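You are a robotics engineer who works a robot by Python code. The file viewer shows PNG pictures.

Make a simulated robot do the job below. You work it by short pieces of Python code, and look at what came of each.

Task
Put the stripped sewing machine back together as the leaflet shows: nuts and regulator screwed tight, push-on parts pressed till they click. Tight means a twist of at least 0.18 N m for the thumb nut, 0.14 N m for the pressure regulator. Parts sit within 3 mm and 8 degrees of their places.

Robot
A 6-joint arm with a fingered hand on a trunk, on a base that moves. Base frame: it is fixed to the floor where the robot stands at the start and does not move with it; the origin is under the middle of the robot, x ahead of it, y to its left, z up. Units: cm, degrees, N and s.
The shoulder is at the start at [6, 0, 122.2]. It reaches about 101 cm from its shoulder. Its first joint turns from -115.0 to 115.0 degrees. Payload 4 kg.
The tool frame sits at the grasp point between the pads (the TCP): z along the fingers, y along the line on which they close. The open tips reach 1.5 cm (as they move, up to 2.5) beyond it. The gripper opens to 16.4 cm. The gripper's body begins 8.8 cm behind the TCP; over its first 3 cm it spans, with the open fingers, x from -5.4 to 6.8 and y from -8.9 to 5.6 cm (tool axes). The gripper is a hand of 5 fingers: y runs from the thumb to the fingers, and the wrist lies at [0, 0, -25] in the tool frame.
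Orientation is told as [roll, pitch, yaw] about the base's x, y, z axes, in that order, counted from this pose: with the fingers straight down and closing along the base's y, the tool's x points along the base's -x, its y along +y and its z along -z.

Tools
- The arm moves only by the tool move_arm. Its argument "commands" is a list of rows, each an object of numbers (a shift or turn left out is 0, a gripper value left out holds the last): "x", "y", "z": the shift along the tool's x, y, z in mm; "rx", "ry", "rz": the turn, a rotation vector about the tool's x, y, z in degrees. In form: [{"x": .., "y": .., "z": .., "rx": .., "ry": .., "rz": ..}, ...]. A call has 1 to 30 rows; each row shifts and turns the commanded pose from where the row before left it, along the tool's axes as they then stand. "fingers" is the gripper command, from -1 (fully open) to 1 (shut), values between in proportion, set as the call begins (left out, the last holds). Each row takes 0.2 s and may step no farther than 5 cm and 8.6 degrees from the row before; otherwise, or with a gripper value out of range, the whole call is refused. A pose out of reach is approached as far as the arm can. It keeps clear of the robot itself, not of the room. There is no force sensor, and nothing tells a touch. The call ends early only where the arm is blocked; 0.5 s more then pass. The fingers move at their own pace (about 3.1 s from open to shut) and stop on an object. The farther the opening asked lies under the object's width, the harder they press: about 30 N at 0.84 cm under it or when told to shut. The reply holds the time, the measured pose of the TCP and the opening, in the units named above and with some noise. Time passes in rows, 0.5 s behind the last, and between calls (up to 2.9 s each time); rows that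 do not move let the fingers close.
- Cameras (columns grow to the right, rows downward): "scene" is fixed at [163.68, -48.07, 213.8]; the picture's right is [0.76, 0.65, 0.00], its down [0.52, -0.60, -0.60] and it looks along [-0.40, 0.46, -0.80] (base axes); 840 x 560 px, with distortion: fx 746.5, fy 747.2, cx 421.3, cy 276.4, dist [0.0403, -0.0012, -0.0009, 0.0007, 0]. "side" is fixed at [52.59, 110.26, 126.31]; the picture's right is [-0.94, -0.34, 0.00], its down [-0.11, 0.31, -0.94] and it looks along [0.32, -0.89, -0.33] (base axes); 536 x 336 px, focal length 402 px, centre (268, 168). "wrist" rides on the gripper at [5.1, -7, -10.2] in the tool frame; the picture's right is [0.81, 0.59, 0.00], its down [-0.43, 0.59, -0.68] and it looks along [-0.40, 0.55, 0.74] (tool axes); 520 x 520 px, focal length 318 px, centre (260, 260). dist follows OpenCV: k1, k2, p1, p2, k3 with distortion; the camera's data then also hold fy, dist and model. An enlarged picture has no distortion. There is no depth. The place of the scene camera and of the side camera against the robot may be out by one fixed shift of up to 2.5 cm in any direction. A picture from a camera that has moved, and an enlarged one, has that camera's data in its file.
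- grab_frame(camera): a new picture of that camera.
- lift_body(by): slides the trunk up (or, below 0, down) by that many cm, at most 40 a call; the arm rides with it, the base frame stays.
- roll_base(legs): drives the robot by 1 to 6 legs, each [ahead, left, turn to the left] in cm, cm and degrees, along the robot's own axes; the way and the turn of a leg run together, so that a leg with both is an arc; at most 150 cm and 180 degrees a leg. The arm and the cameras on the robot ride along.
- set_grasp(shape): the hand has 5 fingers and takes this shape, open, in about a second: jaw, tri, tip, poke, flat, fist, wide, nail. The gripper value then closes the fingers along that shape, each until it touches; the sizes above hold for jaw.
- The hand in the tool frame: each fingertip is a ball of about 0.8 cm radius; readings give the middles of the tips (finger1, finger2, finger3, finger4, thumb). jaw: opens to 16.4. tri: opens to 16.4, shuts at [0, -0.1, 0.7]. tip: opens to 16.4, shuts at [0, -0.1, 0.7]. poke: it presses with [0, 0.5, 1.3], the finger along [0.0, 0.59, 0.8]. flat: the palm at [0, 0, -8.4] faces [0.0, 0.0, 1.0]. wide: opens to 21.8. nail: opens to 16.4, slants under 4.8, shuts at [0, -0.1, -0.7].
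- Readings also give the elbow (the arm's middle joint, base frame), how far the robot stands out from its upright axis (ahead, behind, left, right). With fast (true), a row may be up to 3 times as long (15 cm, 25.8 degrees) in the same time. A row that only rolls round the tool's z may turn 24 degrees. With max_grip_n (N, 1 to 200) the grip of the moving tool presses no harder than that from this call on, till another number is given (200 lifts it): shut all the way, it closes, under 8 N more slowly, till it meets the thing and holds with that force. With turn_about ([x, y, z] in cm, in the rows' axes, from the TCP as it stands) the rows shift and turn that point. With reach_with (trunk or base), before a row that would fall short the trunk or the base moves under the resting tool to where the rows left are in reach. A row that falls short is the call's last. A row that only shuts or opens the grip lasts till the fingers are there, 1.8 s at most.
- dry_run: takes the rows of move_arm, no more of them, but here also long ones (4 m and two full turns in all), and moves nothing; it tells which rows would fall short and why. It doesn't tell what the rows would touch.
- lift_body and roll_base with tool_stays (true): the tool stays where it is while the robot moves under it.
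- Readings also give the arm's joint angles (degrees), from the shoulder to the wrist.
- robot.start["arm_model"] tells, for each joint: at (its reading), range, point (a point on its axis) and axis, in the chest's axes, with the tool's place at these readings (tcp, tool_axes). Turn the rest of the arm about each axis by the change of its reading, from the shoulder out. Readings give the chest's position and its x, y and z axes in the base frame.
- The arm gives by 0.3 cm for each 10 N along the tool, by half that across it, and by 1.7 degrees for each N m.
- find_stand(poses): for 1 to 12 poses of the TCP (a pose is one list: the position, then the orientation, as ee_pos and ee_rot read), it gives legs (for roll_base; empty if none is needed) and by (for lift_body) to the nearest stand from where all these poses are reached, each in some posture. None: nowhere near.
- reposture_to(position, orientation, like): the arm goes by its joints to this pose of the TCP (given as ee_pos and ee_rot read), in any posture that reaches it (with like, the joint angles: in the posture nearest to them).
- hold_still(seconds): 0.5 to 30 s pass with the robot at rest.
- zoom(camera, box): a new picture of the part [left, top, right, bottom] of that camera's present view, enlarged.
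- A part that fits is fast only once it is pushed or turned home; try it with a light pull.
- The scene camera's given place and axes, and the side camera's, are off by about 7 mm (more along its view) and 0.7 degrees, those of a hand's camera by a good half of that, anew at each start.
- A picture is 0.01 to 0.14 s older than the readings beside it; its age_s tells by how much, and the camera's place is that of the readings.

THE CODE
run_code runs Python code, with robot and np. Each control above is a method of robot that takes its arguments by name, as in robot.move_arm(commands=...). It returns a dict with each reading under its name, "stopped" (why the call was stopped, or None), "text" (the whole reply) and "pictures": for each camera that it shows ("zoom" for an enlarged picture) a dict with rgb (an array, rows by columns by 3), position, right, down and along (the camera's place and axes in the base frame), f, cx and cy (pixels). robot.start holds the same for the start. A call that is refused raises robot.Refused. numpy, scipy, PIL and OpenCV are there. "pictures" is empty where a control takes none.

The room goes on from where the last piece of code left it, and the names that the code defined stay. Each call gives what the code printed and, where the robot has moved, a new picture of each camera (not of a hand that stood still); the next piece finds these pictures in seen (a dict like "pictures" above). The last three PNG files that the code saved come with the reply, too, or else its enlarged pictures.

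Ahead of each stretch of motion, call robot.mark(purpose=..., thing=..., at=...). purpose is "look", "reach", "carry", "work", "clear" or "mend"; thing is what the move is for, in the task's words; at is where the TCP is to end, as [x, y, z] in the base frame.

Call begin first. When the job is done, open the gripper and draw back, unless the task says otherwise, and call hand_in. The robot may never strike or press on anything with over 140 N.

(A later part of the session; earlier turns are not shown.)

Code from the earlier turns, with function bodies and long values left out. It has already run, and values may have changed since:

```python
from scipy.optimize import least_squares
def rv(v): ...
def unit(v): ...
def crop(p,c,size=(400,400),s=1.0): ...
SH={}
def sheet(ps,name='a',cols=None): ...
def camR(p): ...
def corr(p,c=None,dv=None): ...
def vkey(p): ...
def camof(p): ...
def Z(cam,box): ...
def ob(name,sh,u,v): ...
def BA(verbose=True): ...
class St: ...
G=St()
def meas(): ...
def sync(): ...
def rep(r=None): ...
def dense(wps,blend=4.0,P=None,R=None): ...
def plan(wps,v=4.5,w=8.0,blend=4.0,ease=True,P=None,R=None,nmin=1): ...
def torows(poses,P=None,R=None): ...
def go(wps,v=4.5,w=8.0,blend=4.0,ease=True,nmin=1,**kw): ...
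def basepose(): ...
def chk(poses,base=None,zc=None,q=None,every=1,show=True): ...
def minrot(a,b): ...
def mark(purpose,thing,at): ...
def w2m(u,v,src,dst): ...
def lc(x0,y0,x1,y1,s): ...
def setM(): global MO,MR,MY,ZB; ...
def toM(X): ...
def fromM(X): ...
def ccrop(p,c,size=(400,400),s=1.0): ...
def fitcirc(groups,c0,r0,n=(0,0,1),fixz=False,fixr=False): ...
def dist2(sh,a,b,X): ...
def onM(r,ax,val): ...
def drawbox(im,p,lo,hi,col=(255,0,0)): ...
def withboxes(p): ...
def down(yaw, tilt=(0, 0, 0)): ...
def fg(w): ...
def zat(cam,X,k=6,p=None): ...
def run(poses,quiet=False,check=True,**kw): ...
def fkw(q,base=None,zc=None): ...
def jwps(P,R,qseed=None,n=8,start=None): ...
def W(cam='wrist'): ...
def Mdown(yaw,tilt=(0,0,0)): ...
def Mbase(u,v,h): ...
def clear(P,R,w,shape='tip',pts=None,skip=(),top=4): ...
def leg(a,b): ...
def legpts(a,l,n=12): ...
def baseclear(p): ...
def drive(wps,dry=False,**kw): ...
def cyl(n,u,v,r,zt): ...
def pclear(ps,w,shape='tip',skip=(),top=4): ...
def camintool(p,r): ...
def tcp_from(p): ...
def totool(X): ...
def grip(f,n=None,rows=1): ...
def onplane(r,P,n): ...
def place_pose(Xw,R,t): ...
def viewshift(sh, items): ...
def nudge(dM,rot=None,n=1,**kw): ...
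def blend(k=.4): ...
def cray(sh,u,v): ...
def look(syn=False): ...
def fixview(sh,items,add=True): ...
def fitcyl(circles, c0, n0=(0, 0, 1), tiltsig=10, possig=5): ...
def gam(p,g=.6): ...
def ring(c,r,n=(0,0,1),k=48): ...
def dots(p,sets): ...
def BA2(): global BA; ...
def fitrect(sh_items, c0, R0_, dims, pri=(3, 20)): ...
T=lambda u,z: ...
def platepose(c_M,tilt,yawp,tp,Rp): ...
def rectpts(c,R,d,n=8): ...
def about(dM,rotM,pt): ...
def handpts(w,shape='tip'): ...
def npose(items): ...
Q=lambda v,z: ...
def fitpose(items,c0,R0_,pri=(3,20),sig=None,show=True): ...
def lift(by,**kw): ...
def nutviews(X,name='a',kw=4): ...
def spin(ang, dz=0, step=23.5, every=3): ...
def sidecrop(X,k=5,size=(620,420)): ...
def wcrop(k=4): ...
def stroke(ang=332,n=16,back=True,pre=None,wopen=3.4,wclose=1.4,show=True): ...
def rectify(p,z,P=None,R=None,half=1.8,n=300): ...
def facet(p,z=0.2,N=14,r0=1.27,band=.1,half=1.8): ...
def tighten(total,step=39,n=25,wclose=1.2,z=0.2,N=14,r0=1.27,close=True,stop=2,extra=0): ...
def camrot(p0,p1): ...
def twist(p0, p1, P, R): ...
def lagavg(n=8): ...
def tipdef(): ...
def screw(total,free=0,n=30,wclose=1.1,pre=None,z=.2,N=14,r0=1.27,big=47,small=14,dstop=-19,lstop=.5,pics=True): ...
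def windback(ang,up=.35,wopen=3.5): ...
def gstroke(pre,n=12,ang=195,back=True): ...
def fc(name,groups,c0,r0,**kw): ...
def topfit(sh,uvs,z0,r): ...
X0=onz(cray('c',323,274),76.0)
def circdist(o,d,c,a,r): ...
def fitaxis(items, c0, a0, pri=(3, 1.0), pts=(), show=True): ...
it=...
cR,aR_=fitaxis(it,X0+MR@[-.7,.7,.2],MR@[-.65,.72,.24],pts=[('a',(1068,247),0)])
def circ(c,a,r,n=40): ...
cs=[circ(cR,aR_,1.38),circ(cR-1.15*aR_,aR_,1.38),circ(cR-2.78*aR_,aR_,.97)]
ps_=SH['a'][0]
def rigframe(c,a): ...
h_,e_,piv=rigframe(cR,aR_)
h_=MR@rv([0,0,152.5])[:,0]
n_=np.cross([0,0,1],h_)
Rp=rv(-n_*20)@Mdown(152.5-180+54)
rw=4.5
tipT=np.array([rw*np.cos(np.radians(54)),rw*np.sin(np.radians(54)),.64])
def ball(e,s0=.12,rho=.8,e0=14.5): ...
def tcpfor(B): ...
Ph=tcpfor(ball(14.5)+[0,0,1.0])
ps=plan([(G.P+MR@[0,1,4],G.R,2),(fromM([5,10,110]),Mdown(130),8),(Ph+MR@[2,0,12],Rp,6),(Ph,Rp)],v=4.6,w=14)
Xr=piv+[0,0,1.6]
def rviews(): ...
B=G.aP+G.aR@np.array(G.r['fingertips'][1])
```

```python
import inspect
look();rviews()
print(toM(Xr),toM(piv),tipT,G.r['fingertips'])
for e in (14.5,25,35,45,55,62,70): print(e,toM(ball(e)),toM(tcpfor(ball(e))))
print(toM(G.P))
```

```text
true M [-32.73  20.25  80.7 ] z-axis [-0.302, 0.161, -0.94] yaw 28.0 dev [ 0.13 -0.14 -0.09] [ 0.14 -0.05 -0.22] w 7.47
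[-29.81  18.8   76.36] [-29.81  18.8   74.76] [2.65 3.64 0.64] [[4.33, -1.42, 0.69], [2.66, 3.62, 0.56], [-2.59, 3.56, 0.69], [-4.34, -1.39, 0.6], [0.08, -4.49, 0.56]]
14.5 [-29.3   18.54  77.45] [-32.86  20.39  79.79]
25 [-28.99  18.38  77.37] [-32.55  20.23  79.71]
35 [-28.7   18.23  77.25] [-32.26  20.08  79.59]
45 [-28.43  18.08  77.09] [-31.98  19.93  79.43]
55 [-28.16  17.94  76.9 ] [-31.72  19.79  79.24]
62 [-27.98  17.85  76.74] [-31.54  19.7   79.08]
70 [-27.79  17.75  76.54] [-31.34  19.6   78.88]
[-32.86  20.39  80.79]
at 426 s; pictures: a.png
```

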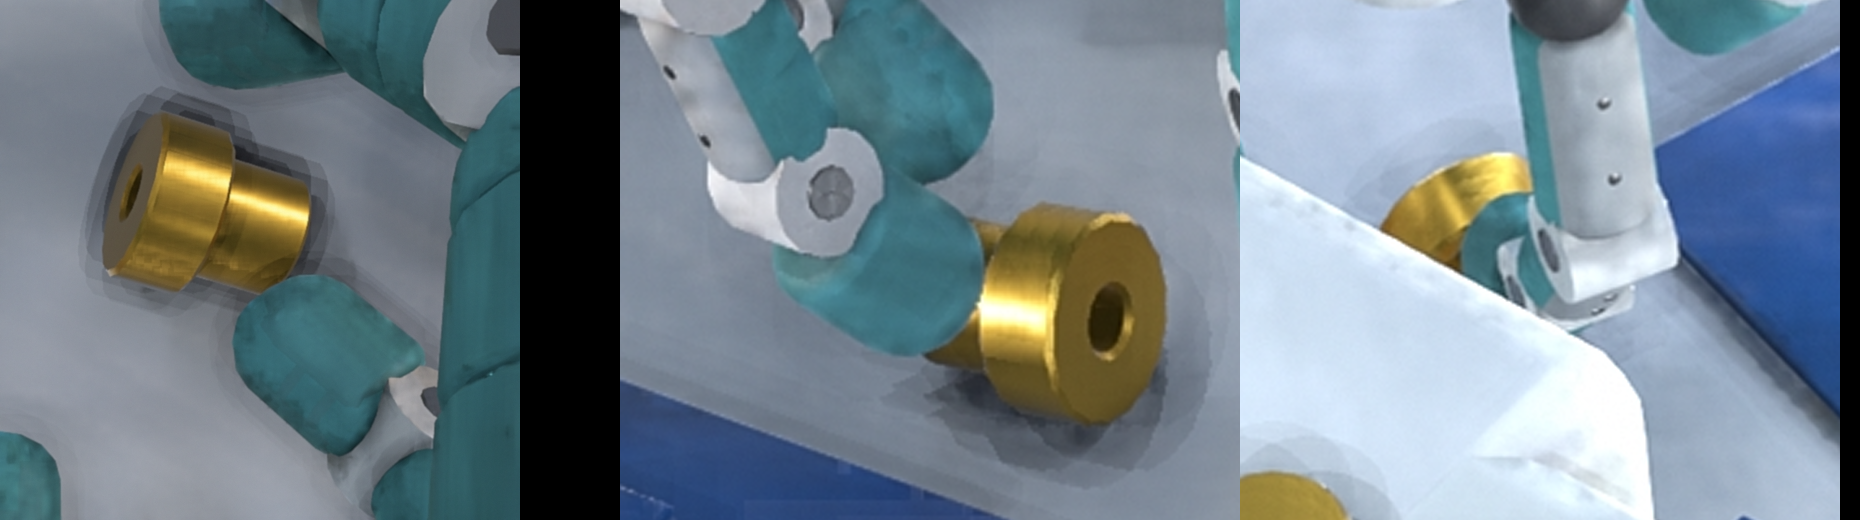

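```python
dv=toM(G.aP)-toM(G.P);print(dv)
G.P=G.P+MR@np.array([dv[0]*.6,dv[1]*.6,0])
mark('mend','pressure regulator',tcpfor(ball(62)))
ps=plan([(tcpfor(ball(14.5)),Rp)],v=.35,ease=False)+[(tcpfor(ball(e)),Rp) for e in (20,25,30)]
run(ps,quiet=True);look();rviews();print(G.r['fingertips'])
```

```text
[ 0.13 -0.14 -0.09]
  true M [-32.58  20.01  79.65] z-axis [-0.3, 0.158, -0.941] yaw 28.1 dev [-0.17 -0.15 -0.  ] [-0.01 -0.19 -0.09] w 7.39
[[4.33, -1.42, 0.69], [2.58, 3.52, 0.65], [-2.59, 3.56, 0.69], [-4.28, -1.38, 0.68], [0.08, -4.49, 0.56]]
at 428 s; pictures: scene, wrist, side, a.png
```

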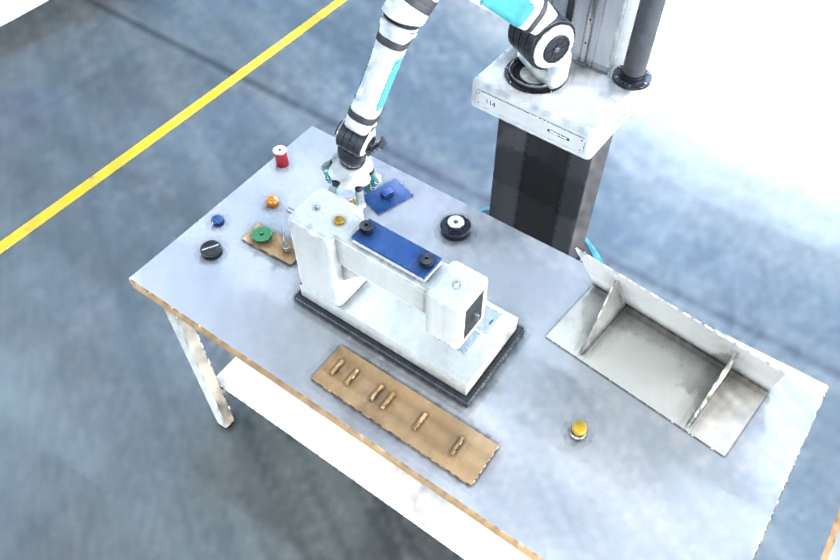

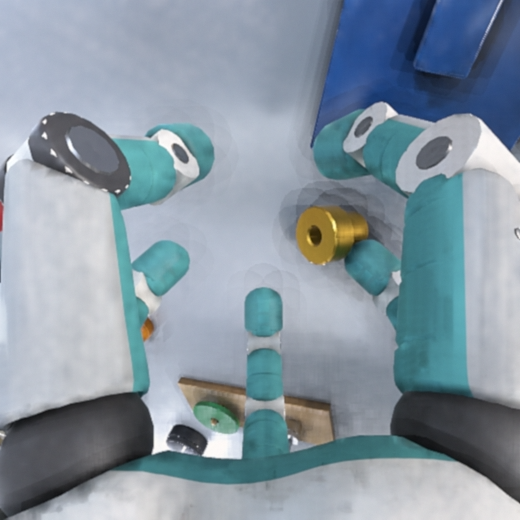

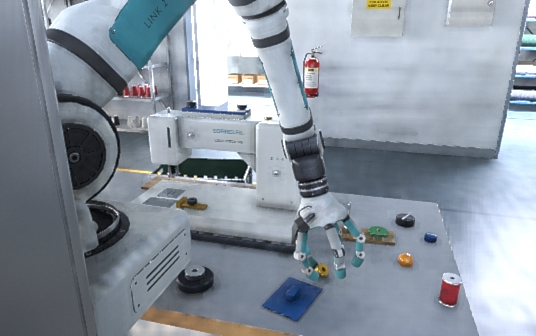

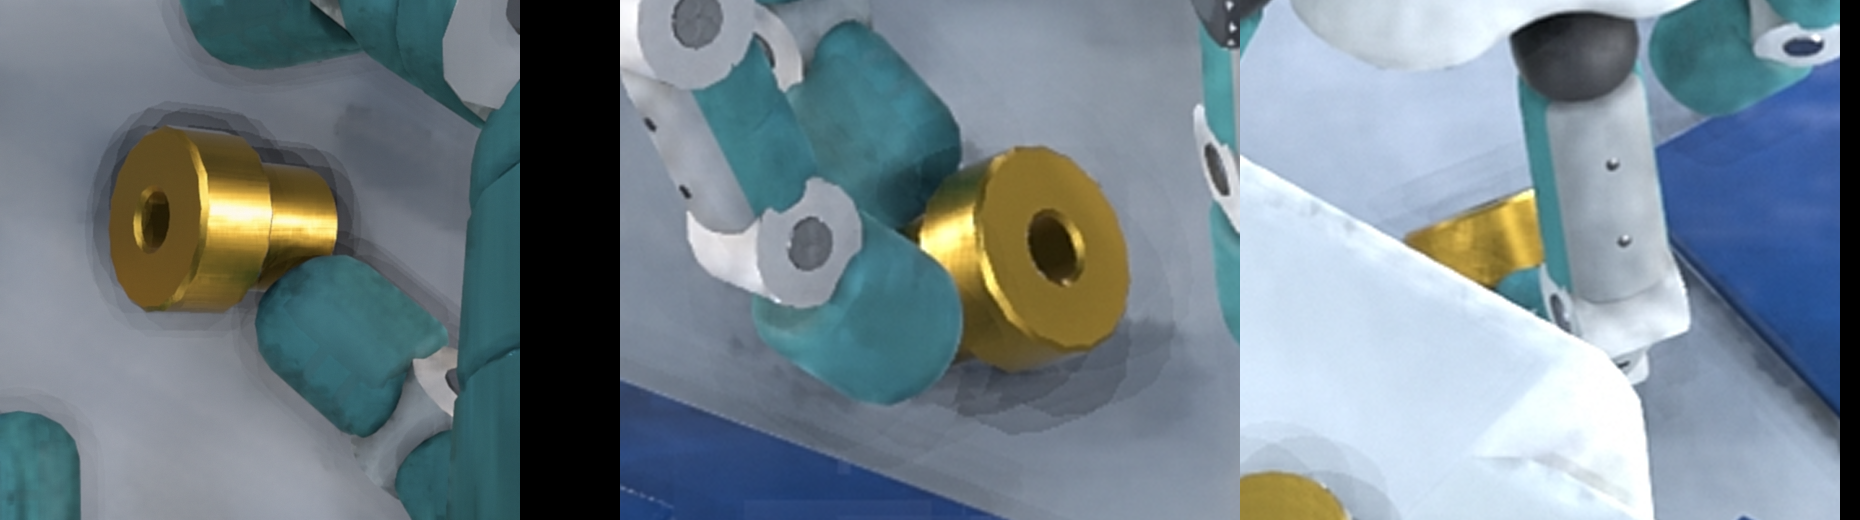

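```python
c,a=fitaxis([('a',[(110,215),(116,170),(135,138),(180,145),(197,185),(201,225),(196,265),(178,298),(135,298),(117,265)],0,1.33),
             ('a',[(1030,147),(1075,162),(1112,205),(1128,265),(1115,325),(1075,350),(1030,335),(995,285),(985,225),(997,170)],0,1.33)],
            fromM([-31.3,19.7,77]),MR@np.array([-.7,.4,.55]),pts=[('a',(151,219),0),('a',(1056,247),0)])
hh,ee,pp=rigframe(c,a);print(hh@MR,ee,toM(pp))
tip2=G.aP+G.aR@np.array(G.r['fingertips'][1]);print(toM(tip2),toM(ball(30)))
base=c-2.78*a;d=tip2-base;print('s',d@a,'rad',np.linalg.norm(d-(d@a)*a),'side',d@np.cross(hh,[0,0,1]))
S=[circ(c,a,1.33),circ(c-1.15*a,a,1.4),circ(base,a,.97),[tip2]]
sheet([dots(zat('wrist',Xr+[0,0,.5],3.2,G.w),S),dots(crop(zat('side',Xr,6),Xr+[0,0,.5],(620,520),2.6),S),dots(crop(zat('scene',Xr,6),Xr,(600,520),2.6),S)],'b')
```

```text
axis c [-31.2   19.86  77.44] dir [-0.735, 0.328, 0.594] azim 155.9 elev 36.4 res 0.145
[-0.91  0.41  0.  ] 36.436574566403515 [-29.69  19.18  75.01]
[-29.12  18.22  77.56] [-28.85  18.3   77.31]
s 0.7841166906789303 rad 1.7357207528262317 side -0.6422962564742065
at 429 s; pictures: b.png
```

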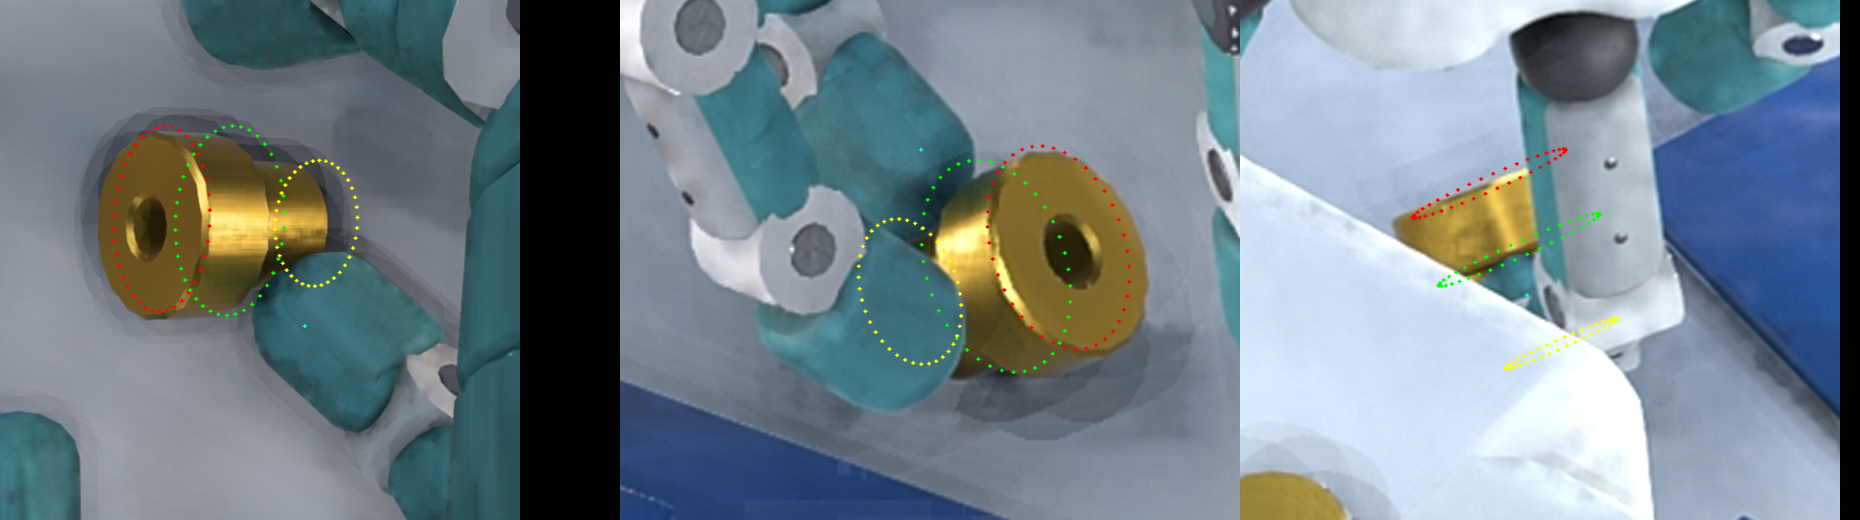

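```python
look();
sheet([zat('wrist',Xr+[0,0,.5],3.2,G.w),crop(zat('side',Xr,6),Xr+[0,0,.5],(620,520),2.6),crop(zat('scene',Xr,6),Xr,(600,520),2.6)],'a')
print(G.r['time'])
```

```text
true M [-32.61  20.05  79.59] z-axis [-0.301, 0.159, -0.94] yaw 28.1 dev [-0.21 -0.1  -0.06] [ 0.05 -0.15 -0.1 ] w 7.39
427.8
at 429 s; pictures: a.png
```

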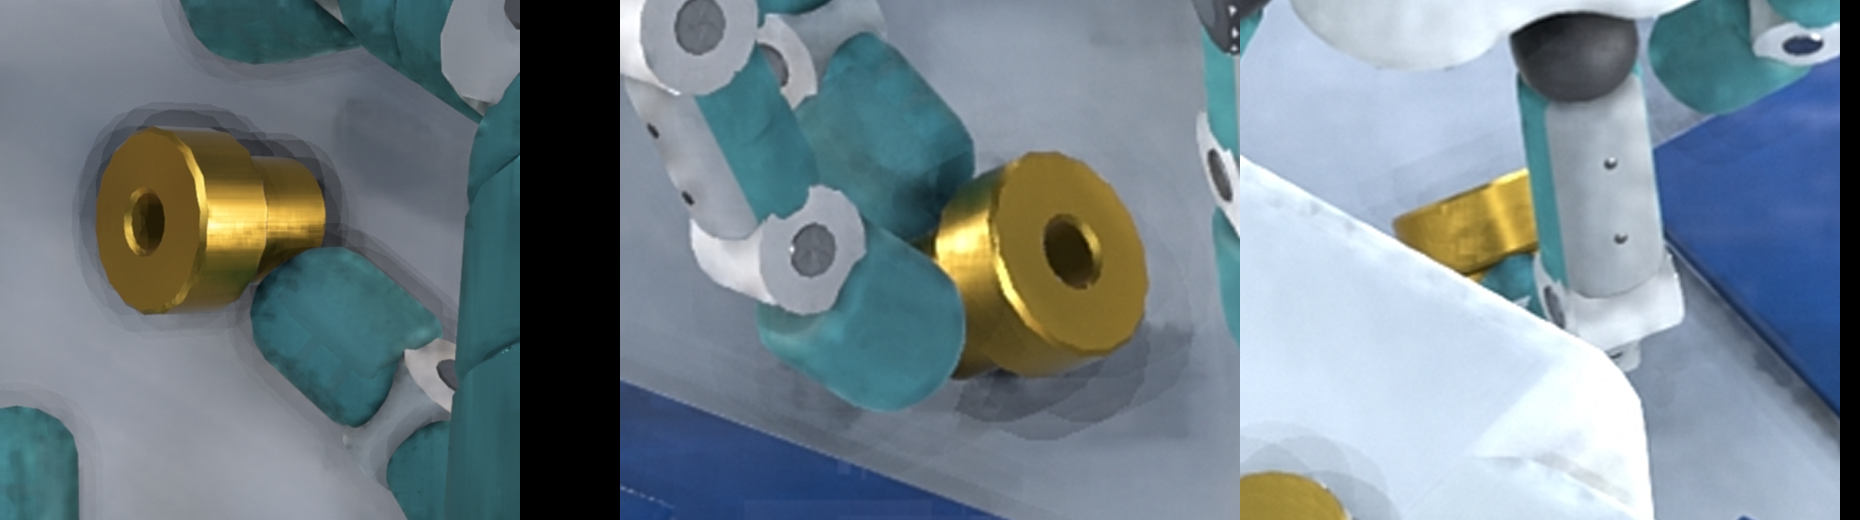

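```python
c,a=fitaxis([('a',[(96,222),(103,172),(122,141),(150,128),(178,140),(194,178),(199,222),(192,270),(172,302),(145,313),(118,298),(102,265)],0,1.33),
             ('a',[(1045,153),(1088,166),(1128,210),(1147,268),(1135,325),(1095,352),(1050,335),(1012,285),(998,225),(1010,172)],0,1.33)],
            fromM([-31.3,19.7,77]),MR@np.array([-.7,.4,.55]),pts=[('a',(144,222),0),('a',(1073,251),0)])
hh,ee,pp=rigframe(c,a);print(hh@MR,ee,toM(pp))
tip2=G.aP+G.aR@np.array(G.r['fingertips'][1]);print(toM(tip2),toM(ball(30)))
base=c-2.78*a;d=tip2-base;print('s',d@a,'rad',np.linalg.norm(d-(d@a)*a),'side',d@np.cross(hh,[0,0,1]))
S=[circ(c,a,1.33),circ(c-1.15*a,a,1.4),circ(base,a,.97),[tip2]]
sheet([dots(zat('wrist',Xr+[0,0,.5],3.2,G.w),S),dots(crop(zat('side',Xr,6),Xr+[0,0,.5],(620,520),2.6),S),dots(crop(zat('scene',Xr,6),Xr,(600,520),2.6),S)],'b')
```

```text
axis c [-31.4   19.7   77.32] dir [-0.676, 0.335, 0.657] azim 153.6 elev 41.0 res 0.058
[-0.9   0.44  0.  ] 41.03536955016339 [-30.09  19.05  74.76]
[-29.16  18.27  77.5 ] [-28.85  18.3   77.31]
s 0.9068631722542746 rad 1.8858613451117041 side -0.28288057842607767
at 429 s; pictures: b.png
```

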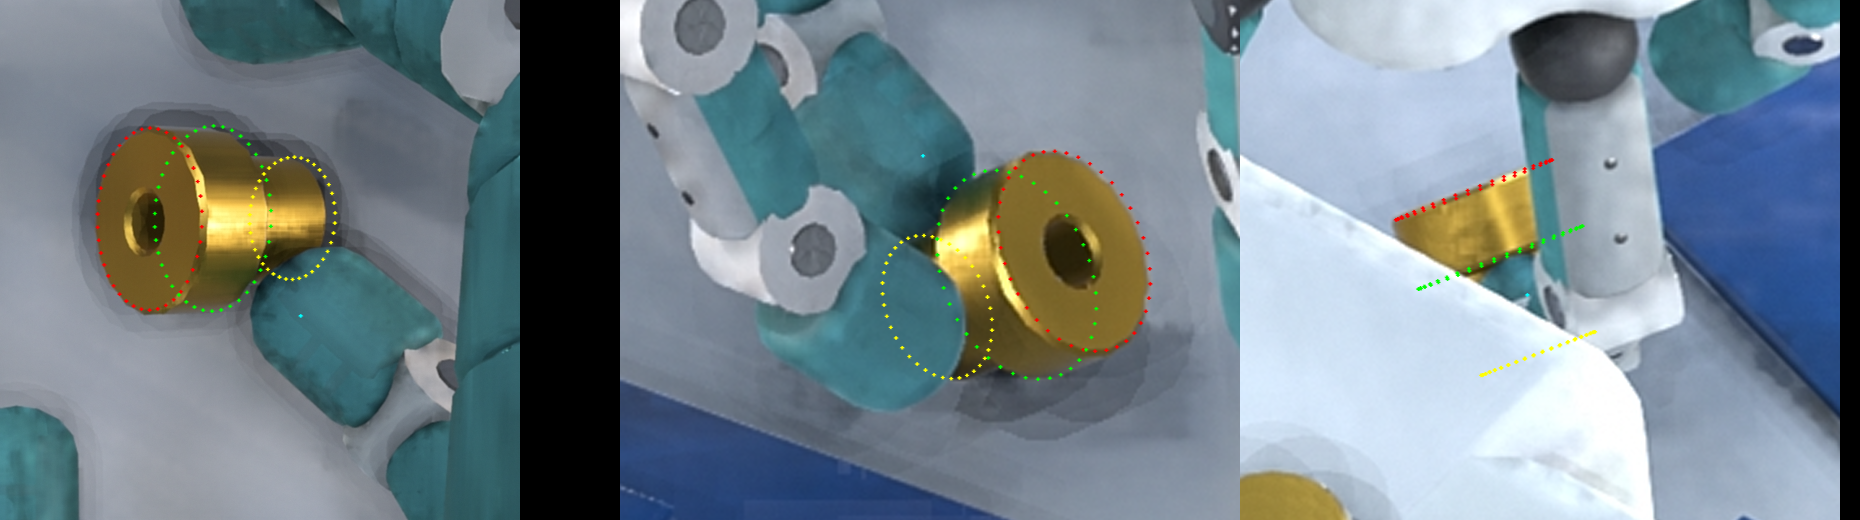

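```python
up=np.array([0,0,1.]);sd=np.cross(hh,up)
def arcd(e,e0=41,D=2.86,o=16):
    f=lambda x:D*(-np.sin(np.radians(x-o))*hh+np.cos(np.radians(x-o))*up)
    return f(e)-f(e0)
P41=G.P.copy()
ps=[(P41+arcd(e)+k*(.15*sd-.05*up),Rp) for e,k in ((45,.25),(49,.5),(53,.75),(57,1),(57,1),(57,1))]
run(ps,quiet=True);look();rviews();print(G.r['fingertips'])
```

```text
true M [-31.88  19.92  79.1 ] z-axis [-0.303, 0.161, -0.939] yaw 28.0 dev [-0.14 -0.07 -0.06] [ 0.15  0.01 -0.16] w 7.39
[[4.33, -1.42, 0.69], [2.55, 3.57, 0.56], [-2.59, 3.56, 0.69], [-4.28, -1.38, 0.68], [0.08, -4.49, 0.56]]
at 431 s; pictures: scene, wrist, side, a.png
```

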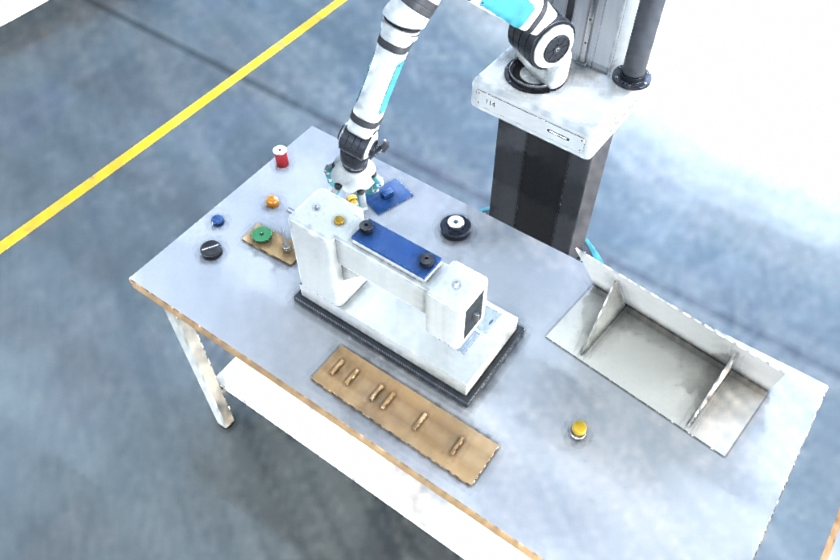

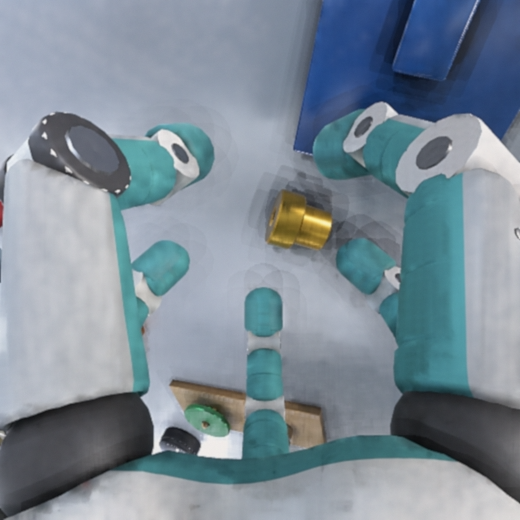

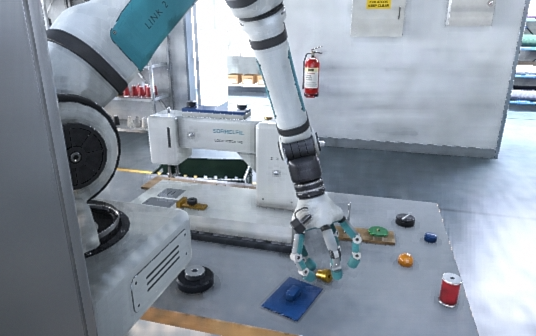

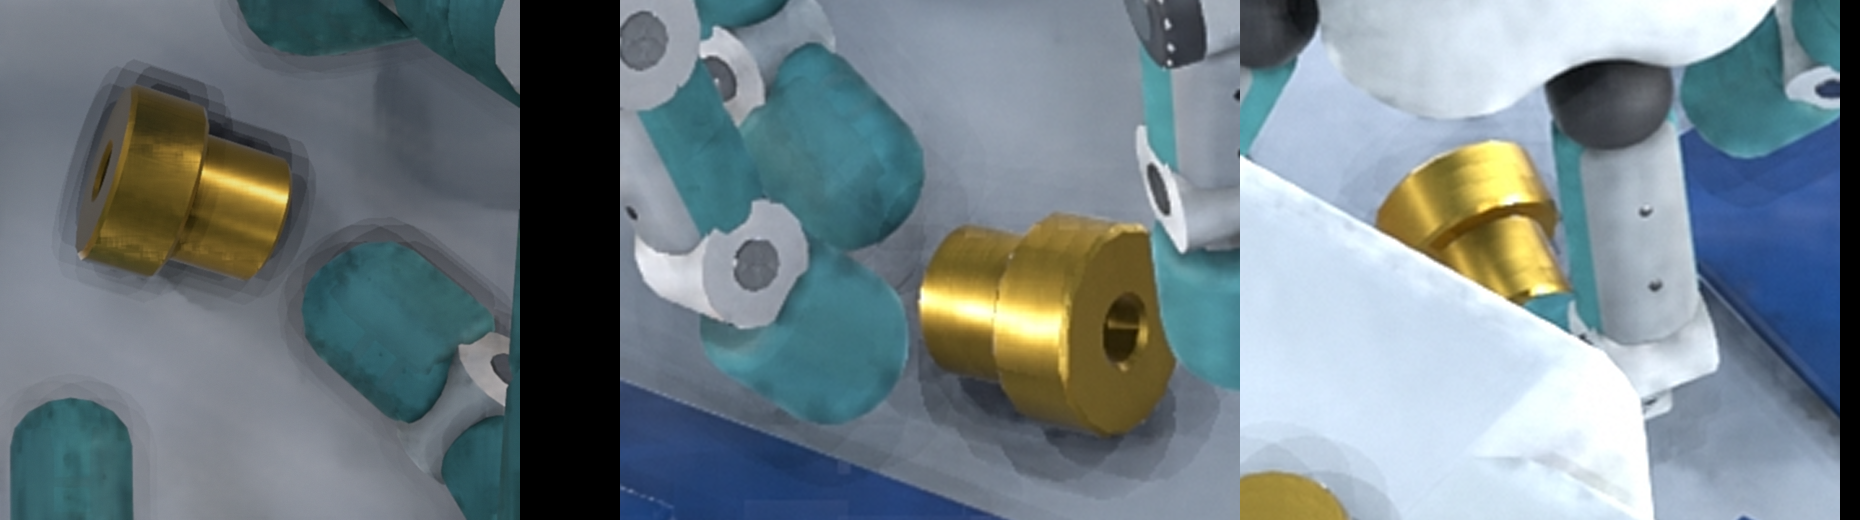

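```python
def sim2d(path,mut,mup,m,kb,rho,T,dt=2.5e-4,scom=1.68):
    # path(t)->(x,z,phi) arrays [cm,cm,rad]; x along +h from the pivot; phi>0 = same sense as uprighting
    N=len(mut);e=np.full(N,np.radians(14.6));I=m*(0.0105**2)
    cs_,sn=np.cos(e),np.sin(e);X=(scom*cs_-.975*sn)/100;Zz=(scom*sn+.975*cs_)/100
    vx=np.zeros(N);vz=np.zeros(N);w=np.zeros(N)
    cor=np.array([(0,-.975),(0,.975),(1.63,-1.4),(2.78,-1.4)])-[scom,0];cor/=100
    tt=np.zeros((4,N));tb=np.zeros((2,N));kt=m*1.2e6;ct=m*500
    rects=[(-scom/100,(1.63-scom)/100,.00975),((1.63-scom)/100,(2.78-scom)/100,.014)]
    bp=np.array(path(0.));hist=[];fm=np.zeros(N)
    for i in range(int(T/dt)):
        b=np.array(path((i+1)*dt));bv=(b-bp)/dt;bp=b;bx,bz=b[0]/100,b[1]/100
        c_,s_=np.cos(e),np.sin(e);Fx=np.zeros(N);Fz=-9.81*m;Tq=np.zeros(N)
        for j,(cs0,cn) in enumerate(cor):
            rx=cs0*c_-cn*s_;rz=cs0*s_+cn*c_;pen=-(Zz+rz);ux=vx-w*rz;uz=vz+w*rx
            fn=np.where(pen>0,np.maximum(0,kt*pen-ct*uz),0);tt[j]=np.clip(tt[j]-kt*ux*dt,-mut*fn,mut*fn);ft=np.clip(tt[j]-.5*ct*ux,-mut*fn,mut*fn)
            Fx+=ft;Fz=Fz+fn;Tq+=rx*fn-rz*ft
        ls=(bx-X)*c_+(bz-Zz)*s_;ln=-(bx-X)*s_+(bz-Zz)*c_
        for j,(s0,s1,r) in enumerate(rects):
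            qs=np.clip(ls,s0,s1);qn=np.clip(ln,-r,r);ds,dn=ls-qs,ln-qn;d=np.hypot(ds,dn)+1e-9;pen=rho/100-d
            nx=-(ds*c_-dn*s_)/d;nz=-(ds*s_+dn*c_)/d;rx=qs*c_-qn*s_;rz=qs*s_+qn*c_
            ux=vx-w*rz-(bv[0]/100-bv[2]*nz*rho/100);uz=vz+w*rx-(bv[1]/100+bv[2]*nx*rho/100)
            un=ux*nx+uz*nz;ut=-ux*nz+uz*nx
            fn=np.where(pen>0,np.maximum(0,kb*pen-m*150*un),0);tb[j]=np.clip(tb[j]-kb*ut*dt,-mup*fn,mup*fn);ft=np.clip(tb[j]-m*100*ut,-mup*fn,mup*fn)
            fx=fn*nx-ft*nz;fz=fn*nz+ft*nx;Fx+=fx;Fz=Fz+fz;Tq+=rx*fz-rz*fx;fm=np.maximum(fm,fn)
        vx+=Fx/m*dt;vz+=Fz/m*dt;w+=Tq/I*dt;X=X+vx*dt;Zz=Zz+vz*dt;e=e+w*dt
        if i%int(.1/dt)==0: hist.append((np.degrees(e),100*(X-scom/100*np.cos(e)+.00975*np.sin(e))))
    return np.array(hist),fm
def mkpath(Wp,ts):
    # Wp: (K,3,N)
    def f(t):
        i=min(len(ts)-2,np.searchsorted(ts,t,'right')-1);k=min(1,(t-ts[i])/(ts[i+1]-ts[i]));return Wp[i]*(1-k)+Wp[i+1]*k
    return f
import time,itertools
# replay of the first try over friction values
grid=list(itertools.product([.2,.3,.45,.6,.9],[.5,.7,1.,1.4],[0,-.15]));N=len(grid);g=np.array(grid).T
base_=np.array([(-.6,3.1,0),(-.6,2.82,0),(-.85,2.76,0),(-.85,2.74,0),(-1.56,2.25,0),(-1.56,2.25,0)])
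Wp=base_[:,:,None]+np.stack([0*g[2],g[2],0*g[2]])[None]
t0=time.time();H,fm=sim2d(mkpath(Wp,[0,.3,.9,1.3,2.1,2.5]),g[0],g[1],np.full(N,.09),np.full(N,2000.),np.full(N,.8),2.5);print(time.time()-t0)
for k in range(N): print(grid[k],'e@1.3 %.0f piv %.2f | end %.0f piv %.2f Fmax %.1f'%(H[13,0,k],H[13,1,k],H[-1,0,k],H[-1,1,k],fm[k]))
```

```text
7.806567430496216
(0.2, 0.5, 0) e@1.3 15 piv 0.00 | end 15 piv 0.00 Fmax 0.0
(0.2, 0.5, -0.15) e@1.3 15 piv 0.00 | end 15 piv 0.00 Fmax 0.4
(0.2, 0.7, 0) e@1.3 15 piv 0.00 | end 15 piv 0.00 Fmax 0.0
(0.2, 0.7, -0.15) e@1.3 15 piv 0.00 | end 15 piv 0.00 Fmax 0.4
(0.2, 1.0, 0) e@1.3 15 piv 0.00 | end 15 piv 0.00 Fmax 0.0
(0.2, 1.0, -0.15) e@1.3 15 piv 0.00 | end 15 piv -0.00 Fmax 0.4
(0.2, 1.4, 0) e@1.3 15 piv 0.00 | end 15 piv 0.00 Fmax 0.0
(0.2, 1.4, -0.15) e@1.3 17 piv -0.15 | end 52 piv 0.25 Fmax 3.5
(0.3, 0.5, 0) e@1.3 15 piv 0.00 | end 15 piv 0.00 Fmax 0.0
(0.3, 0.5, -0.15) e@1.3 15 piv 0.00 | end 15 piv 0.00 Fmax 0.4
(0.3, 0.7, 0) e@1.3 15 piv 0.00 | end 15 piv 0.00 Fmax 0.0
(0.3, 0.7, -0.15) e@1.3 15 piv 0.00 | end 15 piv 0.00 Fmax 0.4
(0.3, 1.0, 0) e@1.3 15 piv 0.00 | end 15 piv 0.00 Fmax 0.0
(0.3, 1.0, -0.15) e@1.3 15 piv 0.00 | end 15 piv 0.00 Fmax 0.4
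(0.3, 1.4, 0) e@1.3 15 piv 0.00 | end 15 piv 0.00 Fmax 0.0
(0.3, 1.4, -0.15) e@1.3 15 piv -0.00 | end 15 piv -0.00 Fmax 0.4
(0.45, 0.5, 0) e@1.3 15 piv 0.00 | end 15 piv 0.00 Fmax 0.0
(0.45, 0.5, -0.15) e@1.3 15 piv 0.00 | end 15 piv 0.00 Fmax 0.4
(0.45, 0.7, 0) e@1.3 15 piv 0.00 | end 15 piv 0.00 Fmax 0.0
(0.45, 0.7, -0.15) e@1.3 15 piv 0.00 | end 15 piv 0.00 Fmax 0.4
(0.45, 1.0, 0) e@1.3 15 piv 0.00 | end 15 piv 0.00 Fmax 0.0
(0.45, 1.0, -0.15) e@1.3 15 piv 0.00 | end 15 piv 0.00 Fmax 0.4
(0.45, 1.4, 0) e@1.3 15 piv 0.00 | end 15 piv 0.00 Fmax 0.0
(0.45, 1.4, -0.15) e@1.3 15 piv -0.00 | end 15 piv -0.00 Fmax 0.4
(0.6, 0.5, 0) e@1.3 15 piv 0.00 | end 15 piv 0.00 Fmax 0.0
(0.6, 0.5, -0.15) e@1.3 15 piv 0.00 | end 15 piv 0.00 Fmax 0.4
(0.6, 0.7, 0) e@1.3 15 piv 0.00 | end 15 piv 0.00 Fmax 0.0
(0.6, 0.7, -0.15) e@1.3 15 piv 0.00 | end 15 piv 0.00 Fmax 0.4
(0.6, 1.0, 0) e@1.3 15 piv 0.00 | end 15 piv 0.00 Fmax 0.0
(0.6, 1.0, -0.15) e@1.3 15 piv 0.00 | end 15 piv 0.00 Fmax 0.4
(0.6, 1.4, 0) e@1.3 15 piv 0.00 | end 15 piv 0.00 Fmax 0.0
(0.6, 1.4, -0.15) e@1.3 15 piv 0.00 | end 15 piv 0.00 Fmax 0.4
(0.9, 0.5, 0) e@1.3 15 piv 0.00 | end 15 piv 0.00 Fmax 0.0
(0.9, 0.5, -0.15) e@1.3 15 piv 0.00 | end 15 piv 0.00 Fmax 0.4
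(0.9, 0.7, 0) e@1.3 15 piv 0.00 | end 15 piv 0.00 Fmax 0.0
(0.9, 0.7, -0.15) e@1.3 15 piv 0.00 | end 15 piv 0.00 Fmax 0.4
(0.9, 1.0, 0) e@1.3 15 piv 0.00 | end 15 piv 0.00 Fmax 0.0
(0.9, 1.0, -0.15) e@1.3 15 piv 0.00 | end 15 piv 0.00 Fmax 0.4
(0.9, 1.4, 0) e@1.3 15 piv 0.00 | end 15 piv 0.00 Fmax 0.0
(0.9, 1.4, -0.15) e@1.3 15 piv 0.00 | end 15 piv 0.00 Fmax 0.4
at 431 s; pictures: none, as the robot has not moved
```

```python
grid=list(itertools.product([.2,.3,.45,.6,.9],[.7,1.,1.4,2.],[.8,.9,1.0],[0,.15,.3],[0,-.1,-.2,-.3],[.03,.09]));N=len(grid);g=np.array(grid).T
base_=np.array([(-.6,3.2,0),(-.5,2.88,0),(-.8,2.78,0),(-.82,2.74,0),(-1.53,2.25,0),(-1.53,2.25,0)])
Wp=base_[:,:,None]+np.stack([g[3],g[4],0*g[2]])[None]
t0=time.time();H,fm=sim2d(mkpath(Wp,[0,.3,.9,1.3,2.1,2.5]),g[0],g[1],g[5],np.full(N,2000.),g[2],2.5);print(time.time()-t0,N)
sc=np.abs(H[13,0]-41)/4+np.abs(H[13,1]-.33)/.15
for k in np.argsort(sc)[:40]: print(grid[k],'e@1.3 %.0f piv %.2f | max %.0f end %.0f piv %.2f Fmax %.1f'%(H[13,0,k],H[13,1,k],H[:,0,k].max(),H[-1,0,k],H[-1,1,k],fm[k]))
```

```text
15.440802812576294 1440
(0.2, 1.0, 0.8, 0, -0.3, 0.03) e@1.3 36 piv 0.43 | max 64 end 64 piv 0.58 Fmax 2.8
(0.2, 1.4, 0.8, 0, -0.3, 0.03) e@1.3 36 piv 0.43 | max 64 end 64 piv 0.58 Fmax 2.8
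(0.2, 2.0, 0.8, 0, -0.3, 0.03) e@1.3 36 piv 0.43 | max 64 end 64 piv 0.58 Fmax 2.8
(0.2, 2.0, 0.9, 0, -0.2, 0.03) e@1.3 28 piv 0.44 | max 54 end 0 piv 1.04 Fmax 3.1
(0.2, 1.0, 1.0, 0, -0.1, 0.03) e@1.3 27 piv 0.12 | max 41 end 0 piv 0.98 Fmax 3.7
(0.2, 2.0, 1.0, 0, -0.1, 0.03) e@1.3 27 piv 0.12 | max 41 end 0 piv 0.99 Fmax 3.7
(0.2, 0.7, 1.0, 0, -0.1, 0.03) e@1.3 27 piv 0.12 | max 40 end 0 piv 1.03 Fmax 3.7
(0.2, 1.4, 1.0, 0, -0.1, 0.03) e@1.3 27 piv 0.12 | max 41 end 0 piv 1.00 Fmax 3.7
(0.2, 1.4, 1.0, 0.15, -0.2, 0.03) e@1.3 24 piv 0.04 | max 90 end 90 piv 3.99 Fmax 6.6
(0.2, 0.7, 1.0, 0.15, -0.2, 0.03) e@1.3 24 piv 0.04 | max 90 end 90 piv 4.01 Fmax 6.6
(0.2, 2.0, 1.0, 0.15, -0.2, 0.03) e@1.3 24 piv 0.04 | max 90 end 90 piv 4.05 Fmax 6.6
(0.2, 1.0, 1.0, 0.15, -0.2, 0.03) e@1.3 24 piv 0.04 | max 90 end 90 piv 3.97 Fmax 6.6
(0.2, 2.0, 0.8, 0.15, -0.3, 0.03) e@1.3 24 piv 0.03 | max 90 end 90 piv 2.53 Fmax 4.7
(0.2, 1.0, 0.8, 0.15, -0.3, 0.03) e@1.3 24 piv 0.03 | max 90 end 90 piv 2.53 Fmax 4.7
(0.2, 0.7, 0.8, 0.15, -0.3, 0.03) e@1.3 24 piv 0.03 | max 90 end 90 piv 2.47 Fmax 4.7
(0.2, 1.4, 0.8, 0.15, -0.3, 0.03) e@1.3 24 piv 0.03 | max 90 end 90 piv 2.54 Fmax 4.7
(0.2, 2.0, 0.9, 0.15, -0.2, 0.03) e@1.3 24 piv 0.03 | max 90 end 90 piv 2.83 Fmax 5.1
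(0.2, 1.0, 0.9, 0.15, -0.2, 0.03) e@1.3 24 piv 0.03 | max 90 end 90 piv 2.93 Fmax 5.1
(0.2, 0.7, 0.9, 0.15, -0.2, 0.03) e@1.3 24 piv 0.03 | max 90 end 90 piv 3.01 Fmax 5.1
(0.2, 1.4, 0.9, 0.15, -0.2, 0.03) e@1.3 24 piv 0.03 | max 90 end 90 piv 2.87 Fmax 5.1
(0.2, 2.0, 1.0, 0.3, -0.3, 0.03) e@1.3 23 piv 0.06 | max 221 end 221 piv 6.97 Fmax 9.7
(0.2, 1.4, 1.0, 0.3, -0.3, 0.03) e@1.3 23 piv 0.06 | max 221 end 221 piv 7.10 Fmax 9.7
(0.2, 1.0, 1.0, 0.3, -0.3, 0.03) e@1.3 23 piv 0.06 | max 221 end 221 piv 7.22 Fmax 9.7
(0.2, 0.7, 1.0, 0.3, -0.3, 0.03) e@1.3 23 piv 0.06 | max 221 end 221 piv 7.45 Fmax 9.7
(0.2, 2.0, 0.8, 0, -0.2, 0.03) e@1.3 24 piv 0.00 | max 60 end 60 piv 0.46 Fmax 2.3
(0.2, 1.0, 0.8, 0, -0.2, 0.03) e@1.3 24 piv 0.00 | max 60 end 60 piv 0.46 Fmax 2.3
(0.2, 1.4, 0.8, 0, -0.2, 0.03) e@1.3 24 piv 0.00 | max 60 end 60 piv 0.46 Fmax 2.3
(0.2, 0.7, 0.8, 0, -0.2, 0.03) e@1.3 24 piv 0.00 | max 30 end 0 piv 0.60 Fmax 2.3
(0.2, 0.7, 0.9, 0, -0.1, 0.03) e@1.3 24 piv 0.00 | max 32 end 0 piv 0.64 Fmax 2.6
(0.2, 1.4, 0.9, 0, -0.1, 0.03) e@1.3 24 piv 0.00 | max 34 end 0 piv 0.52 Fmax 2.6
(0.2, 1.0, 0.9, 0, -0.1, 0.03) e@1.3 24 piv 0.00 | max 33 end 0 piv 0.62 Fmax 2.6
(0.2, 2.0, 0.9, 0, -0.1, 0.03) e@1.3 24 piv 0.00 | max 34 end 15 piv 0.21 Fmax 2.6
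(0.3, 1.0, 0.8, 0, -0.2, 0.03) e@1.3 24 piv 0.00 | max 45 end 0 piv 0.69 Fmax 3.2
(0.3, 1.4, 0.8, 0, -0.2, 0.03) e@1.3 24 piv 0.00 | max 45 end 0 piv 0.71 Fmax 3.2
(0.3, 0.7, 0.8, 0, -0.2, 0.03) e@1.3 24 piv 0.00 | max 45 end 0 piv 0.69 Fmax 3.2
(0.3, 2.0, 0.8, 0, -0.2, 0.03) e@1.3 24 piv 0.00 | max 45 end 0 piv 0.70 Fmax 3.2
(0.9, 2.0, 0.8, 0, -0.2, 0.03) e@1.3 24 piv 0.00 | max 48 end 48 piv 0.01 Fmax 4.6
(0.9, 0.7, 0.8, 0, -0.2, 0.03) e@1.3 24 piv 0.00 | max 48 end 48 piv 0.01 Fmax 4.6
(0.9, 1.4, 0.8, 0, -0.2, 0.03) e@1.3 24 piv 0.00 | max 48 end 48 piv 0.01 Fmax 4.6
(0.9, 1.0, 0.8, 0, -0.2, 0.03) e@1.3 24 piv 0.00 | max 48 end 48 piv 0.01 Fmax 4.6
at 431 s; pictures: none, as the robot has not moved
```

```python
def pathA(s0,fx,rot,intf,eend=70,rho=.95):
    es=np.radians(np.linspace(14.6,eend,8));k=np.linspace(0,1,8);phi=np.radians(rot)*k
    s=np.minimum(.84,s0+rho*(es-es[0]-phi));n=1.95+rho
    x=-n*np.sin(es)+s*np.cos(es);z=n*np.cos(es)+s*np.sin(es)-intf
    x=x[0]+(x-x[0])*fx
    P=[(x[0],z[0]+intf+.2,0)]+list(zip(x,z,phi))+[(x[-1],z[-1],phi[-1]),(x[-1]-1.6,z[-1]+.1,phi[-1]),(x[-1]-1.6,z[-1]+.1,phi[-1])]
    return np.array(P)
ts=np.r_[0,np.linspace(.25,1.85,8),2.0,2.7,3.0]
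cands=list(itertools.product([.0,.25,.5],[.45,.7,.95],[0,35],[.1,.25]))
rng=np.random.default_rng(0);ns=60
smp=np.c_[rng.choice([.2,.3,.45,.6,.9],ns),rng.choice([.8,1.,1.4],ns),rng.choice([.03,.06,.09],ns),rng.normal(0,.12,ns),rng.normal(0,.08,ns),rng.choice([600,1200,2000.],ns)]
Wp=np.concatenate([pathA(*c_)[:,:,None]+np.stack([smp[:,3],smp[:,4],0*smp[:,3]])[None] for c_ in cands],2);S_=np.tile(smp,(len(cands),1))
t0=time.time();H,fm=sim2d(mkpath(Wp,ts),S_[:,0],S_[:,1],S_[:,2],S_[:,5],np.full(len(S_),.95),3.0);print(time.time()-t0)
ok=(np.abs(H[-1,0]-90)<5).reshape(len(cands),ns);sl=np.abs(H[-1,1]).reshape(len(cands),ns);F=fm.reshape(len(cands),ns)
for i in np.argsort(-ok.mean(1)): print(cands[i],'ok %.2f'%ok[i].mean(),'slide med %.1f max %.1f'%(np.median(sl[i]),sl[i].max()),'F %.0f'%F[i].max(),[round(ok[i][smp[:,0]==m].mean(),1) for m in (.2,.3,.45,.6,.9)])
```

```text
14.948102235794067
(0.0, 0.7, 0, 0.25) ok 0.87 slide med 0.6 max 4.3 F 10 [np.float64(0.8), np.float64(0.8), np.float64(0.8), np.float64(0.9), np.float64(1.0)]
(0.25, 0.7, 0, 0.25) ok 0.85 slide med 0.8 max 5.3 F 12 [np.float64(0.7), np.float64(0.8), np.float64(0.8), np.float64(0.9), np.float64(1.0)]
(0.5, 0.7, 35, 0.25) ok 0.85 slide med 0.8 max 4.5 F 12 [np.float64(0.7), np.float64(0.6), np.float64(0.9), np.float64(0.9), np.float64(1.0)]
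(0.0, 0.95, 0, 0.25) ok 0.83 slide med 0.2 max 3.4 F 8 [np.float64(0.6), np.float64(0.9), np.float64(0.9), np.float64(0.9), np.float64(0.9)]
(0.25, 0.7, 35, 0.1) ok 0.83 slide med 0.6 max 2.8 F 10 [np.float64(0.9), np.float64(0.8), np.float64(0.9), np.float64(0.7), np.float64(0.8)]
(0.25, 0.95, 0, 0.25) ok 0.83 slide med 0.3 max 3.6 F 8 [np.float64(0.6), np.float64(0.9), np.float64(1.0), np.float64(0.8), np.float64(1.0)]
(0.25, 0.7, 35, 0.25) ok 0.82 slide med 0.7 max 3.6 F 12 [np.float64(0.8), np.float64(0.8), np.float64(0.8), np.float64(0.9), np.float64(0.8)]
(0.25, 0.95, 35, 0.25) ok 0.82 slide med 0.2 max 3.3 F 8 [np.float64(0.6), np.float64(0.8), np.float64(0.9), np.float64(0.9), np.float64(1.0)]
(0.5, 0.95, 35, 0.25) ok 0.82 slide med 0.2 max 3.8 F 8 [np.float64(0.6), np.float64(0.8), np.float64(0.9), np.float64(0.8), np.float64(1.0)]
(0.0, 0.45, 0, 0.25) ok 0.80 slide med 1.1 max 3.9 F 17 [np.float64(0.9), np.float64(0.6), np.float64(0.8), np.float64(0.8), np.float64(0.8)]
(0.0, 0.7, 0, 0.1) ok 0.77 slide med 0.5 max 2.4 F 9 [np.float64(0.9), np.float64(0.8), np.float64(0.7), np.float64(0.6), np.float64(0.8)]
(0.0, 0.95, 35, 0.25) ok 0.75 slide med 0.3 max 3.1 F 8 [np.float64(0.4), np.float64(0.8), np.float64(0.9), np.float64(0.7), np.float64(1.0)]
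(0.25, 0.45, 0, 0.25) ok 0.75 slide med 1.7 max 8.2 F 19 [np.float64(0.8), np.float64(0.6), np.float64(0.9), np.float64(0.9), np.float64(0.5)]
(0.0, 0.95, 0, 0.1) ok 0.73 slide med 0.1 max 1.2 F 5 [np.float64(0.9), np.float64(0.8), np.float64(0.5), np.float64(0.6), np.float64(0.8)]
(0.0, 0.45, 0, 0.1) ok 0.73 slide med 0.9 max 3.7 F 14 [np.float64(0.9), np.float64(0.8), np.float64(0.9), np.float64(0.8), np.float64(0.4)]
(0.5, 0.7, 35, 0.1) ok 0.73 slide med 0.6 max 3.5 F 11 [np.float64(0.8), np.float64(0.6), np.float64(0.7), np.float64(0.7), np.float64(0.8)]
(0.5, 0.95, 0, 0.25) ok 0.73 slide med 0.2 max 2.5 F 8 [np.float64(0.6), np.float64(0.6), np.float64(0.9), np.float64(0.6), np.float64(1.0)]
(0.0, 0.95, 35, 0.1) ok 0.70 slide med 0.1 max 1.4 F 5 [np.float64(0.9), np.float64(0.6), np.float64(0.5), np.float64(0.6), np.float64(0.8)]
(0.25, 0.95, 35, 0.1) ok 0.68 slide med 0.1 max 1.5 F 5 [np.float64(0.7), np.float64(0.8), np.float64(0.5), np.float64(0.6), np.float64(0.8)]
(0.25, 0.7, 0, 0.1) ok 0.67 slide med 0.7 max 3.1 F 11 [np.float64(0.9), np.float64(0.6), np.float64(0.7), np.float64(0.5), np.float64(0.6)]
(0.25, 0.45, 0, 0.1) ok 0.67 slide med 1.2 max 6.5 F 17 [np.float64(0.7), np.float64(0.2), np.float64(1.0), np.float64(0.8), np.float64(0.5)]
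(0.5, 0.95, 35, 0.1) ok 0.67 slide med 0.1 max 1.9 F 5 [np.float64(0.8), np.float64(0.5), np.float64(0.5), np.float64(0.6), np.float64(0.8)]
(0.5, 0.7, 0, 0.25) ok 0.65 slide med 0.9 max 8.8 F 14 [np.float64(0.5), np.float64(0.6), np.float64(0.8), np.float64(0.5), np.float64(0.8)]
(0.25, 0.95, 0, 0.1) ok 0.65 slide med 0.1 max 1.8 F 5 [np.float64(0.8), np.float64(0.5), np.float64(0.5), np.float64(0.6), np.float64(0.8)]
(0.5, 0.45, 0, 0.1) ok 0.62 slide med 2.0 max 10.4 F 19 [np.float64(0.8), np.float64(0.8), np.float64(0.9), np.float64(0.5), np.float64(0.2)]
(0.5, 0.95, 0, 0.1) ok 0.60 slide med 0.0 max 1.8 F 6 [np.float64(0.7), np.float64(0.4), np.float64(0.5), np.float64(0.6), np.float64(0.8)]
(0.5, 0.45, 35, 0.25) ok 0.58 slide med 2.3 max 12.7 F 19 [np.float64(0.8), np.float64(0.8), np.float64(0.9), np.float64(0.3), np.float64(0.3)]
(0.5, 0.45, 0, 0.25) ok 0.57 slide med 2.9 max 10.8 F 19 [np.float64(0.6), np.float64(0.8), np.float64(1.0), np.float64(0.5), np.float64(0.2)]
(0.0, 0.7, 35, 0.1) ok 0.55 slide med 0.5 max 2.3 F 8 [np.float64(0.9), np.float64(0.8), np.float64(0.6), np.float64(0.4), np.float64(0.2)]
(0.5, 0.45, 35, 0.1) ok 0.52 slide med 1.3 max 6.8 F 18 [np.float64(0.9), np.float64(0.6), np.float64(0.8), np.float64(0.4), np.float64(0.0)]
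(0.0, 0.7, 35, 0.25) ok 0.42 slide med 0.5 max 2.7 F 10 [np.float64(0.6), np.float64(0.5), np.float64(0.5), np.float64(0.4), np.float64(0.1)]
(0.5, 0.7, 0, 0.1) ok 0.38 slide med 0.6 max 4.4 F 13 [np.float64(0.3), np.float64(0.4), np.float64(0.5), np.float64(0.3), np.float64(0.5)]
(0.25, 0.45, 35, 0.1) ok 0.33 slide med 1.0 max 6.8 F 16 [np.float64(0.8), np.float64(0.4), np.float64(0.2), np.float64(0.3), np.float64(0.0)]
(0.25, 0.45, 35, 0.25) ok 0.25 slide med 1.3 max 8.1 F 17 [np.float64(0.6), np.float64(0.1), np.float64(0.2), np.float64(0.2), np.float64(0.0)]
(0.0, 0.45, 35, 0.1) ok 0.03 slide med 0.1 max 3.0 F 11 [np.float64(0.1), np.float64(0.1), np.float64(0.0), np.float64(0.0), np.float64(0.0)]
(0.0, 0.45, 35, 0.25) ok 0.03 slide med 0.1 max 3.6 F 13 [np.float64(0.1), np.float64(0.0), np.float64(0.0), np.float64(0.0), np.float64(0.0)]
at 431 s; pictures: none, as the robot has not moved
```

```python
look();rviews()
c,a=fitaxis([('a',[(1140,226),(1100,238),(1074,290),(1069,340),(1080,400),(1110,432),(1150,410),(1173,360),(135,88),(124,130),(108,200),(90,258),(78,225),(95,140)],0,1.33),
             ('a',[(290,165),(288,200),(272,250),(250,278),(965,227),(935,250),(920,300),(928,350)],-2.72,.96),
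             ('a',[(208,110),(203,165),(186,225),(165,270),(1050,214),(1015,245),(996,310),(1003,375)],-1.1,1.39)],
            fromM([-32.1,20,76.47]),MR@np.array([-.86,.44,.25]),pts=[('a',(102,172),0),('a',(1124,332),0)])
hh,ee,pp=rigframe(c,a);print(hh@MR,ee,toM(pp))
tip2=G.aP+G.aR@np.array(G.r['fingertips'][1]);print(toM(tip2),(tip2-pp)@hh,(tip2-pp)@np.cross(hh,up),tip2[2]-74.76)
base=c-2.78*a
S=[circ(c,a,1.33),circ(c-1.15*a,a,1.4),circ(base,a,.97),[tip2]]
sheet([dots(zat('wrist',Xr+[0,0,.5],3.2,G.w),S),dots(crop(zat('side',Xr,6),Xr+[0,0,.5],(620,520),2.6),S),dots(crop(zat('scene',Xr,6),Xr,(600,520),2.6),S)],'b')
```

```text
true M [-31.88  19.92  79.1 ] z-axis [-0.303, 0.161, -0.939] yaw 28.0 dev [-0.14 -0.07 -0.06] [ 0.15  0.01 -0.16] w 7.39
  axis c [-32.18  20.06  76.51] dir [-0.849, 0.441, 0.291] azim 152.6 elev 16.9 res 0.108
[-0.89  0.46  0.  ] 16.90562710091964 [-30.07  18.97  74.78]
[-28.41  18.07  77.07] -1.883691248877463 -0.02725263805229792 2.3115395554307554
at 431 s; pictures: a.png, b.png
```

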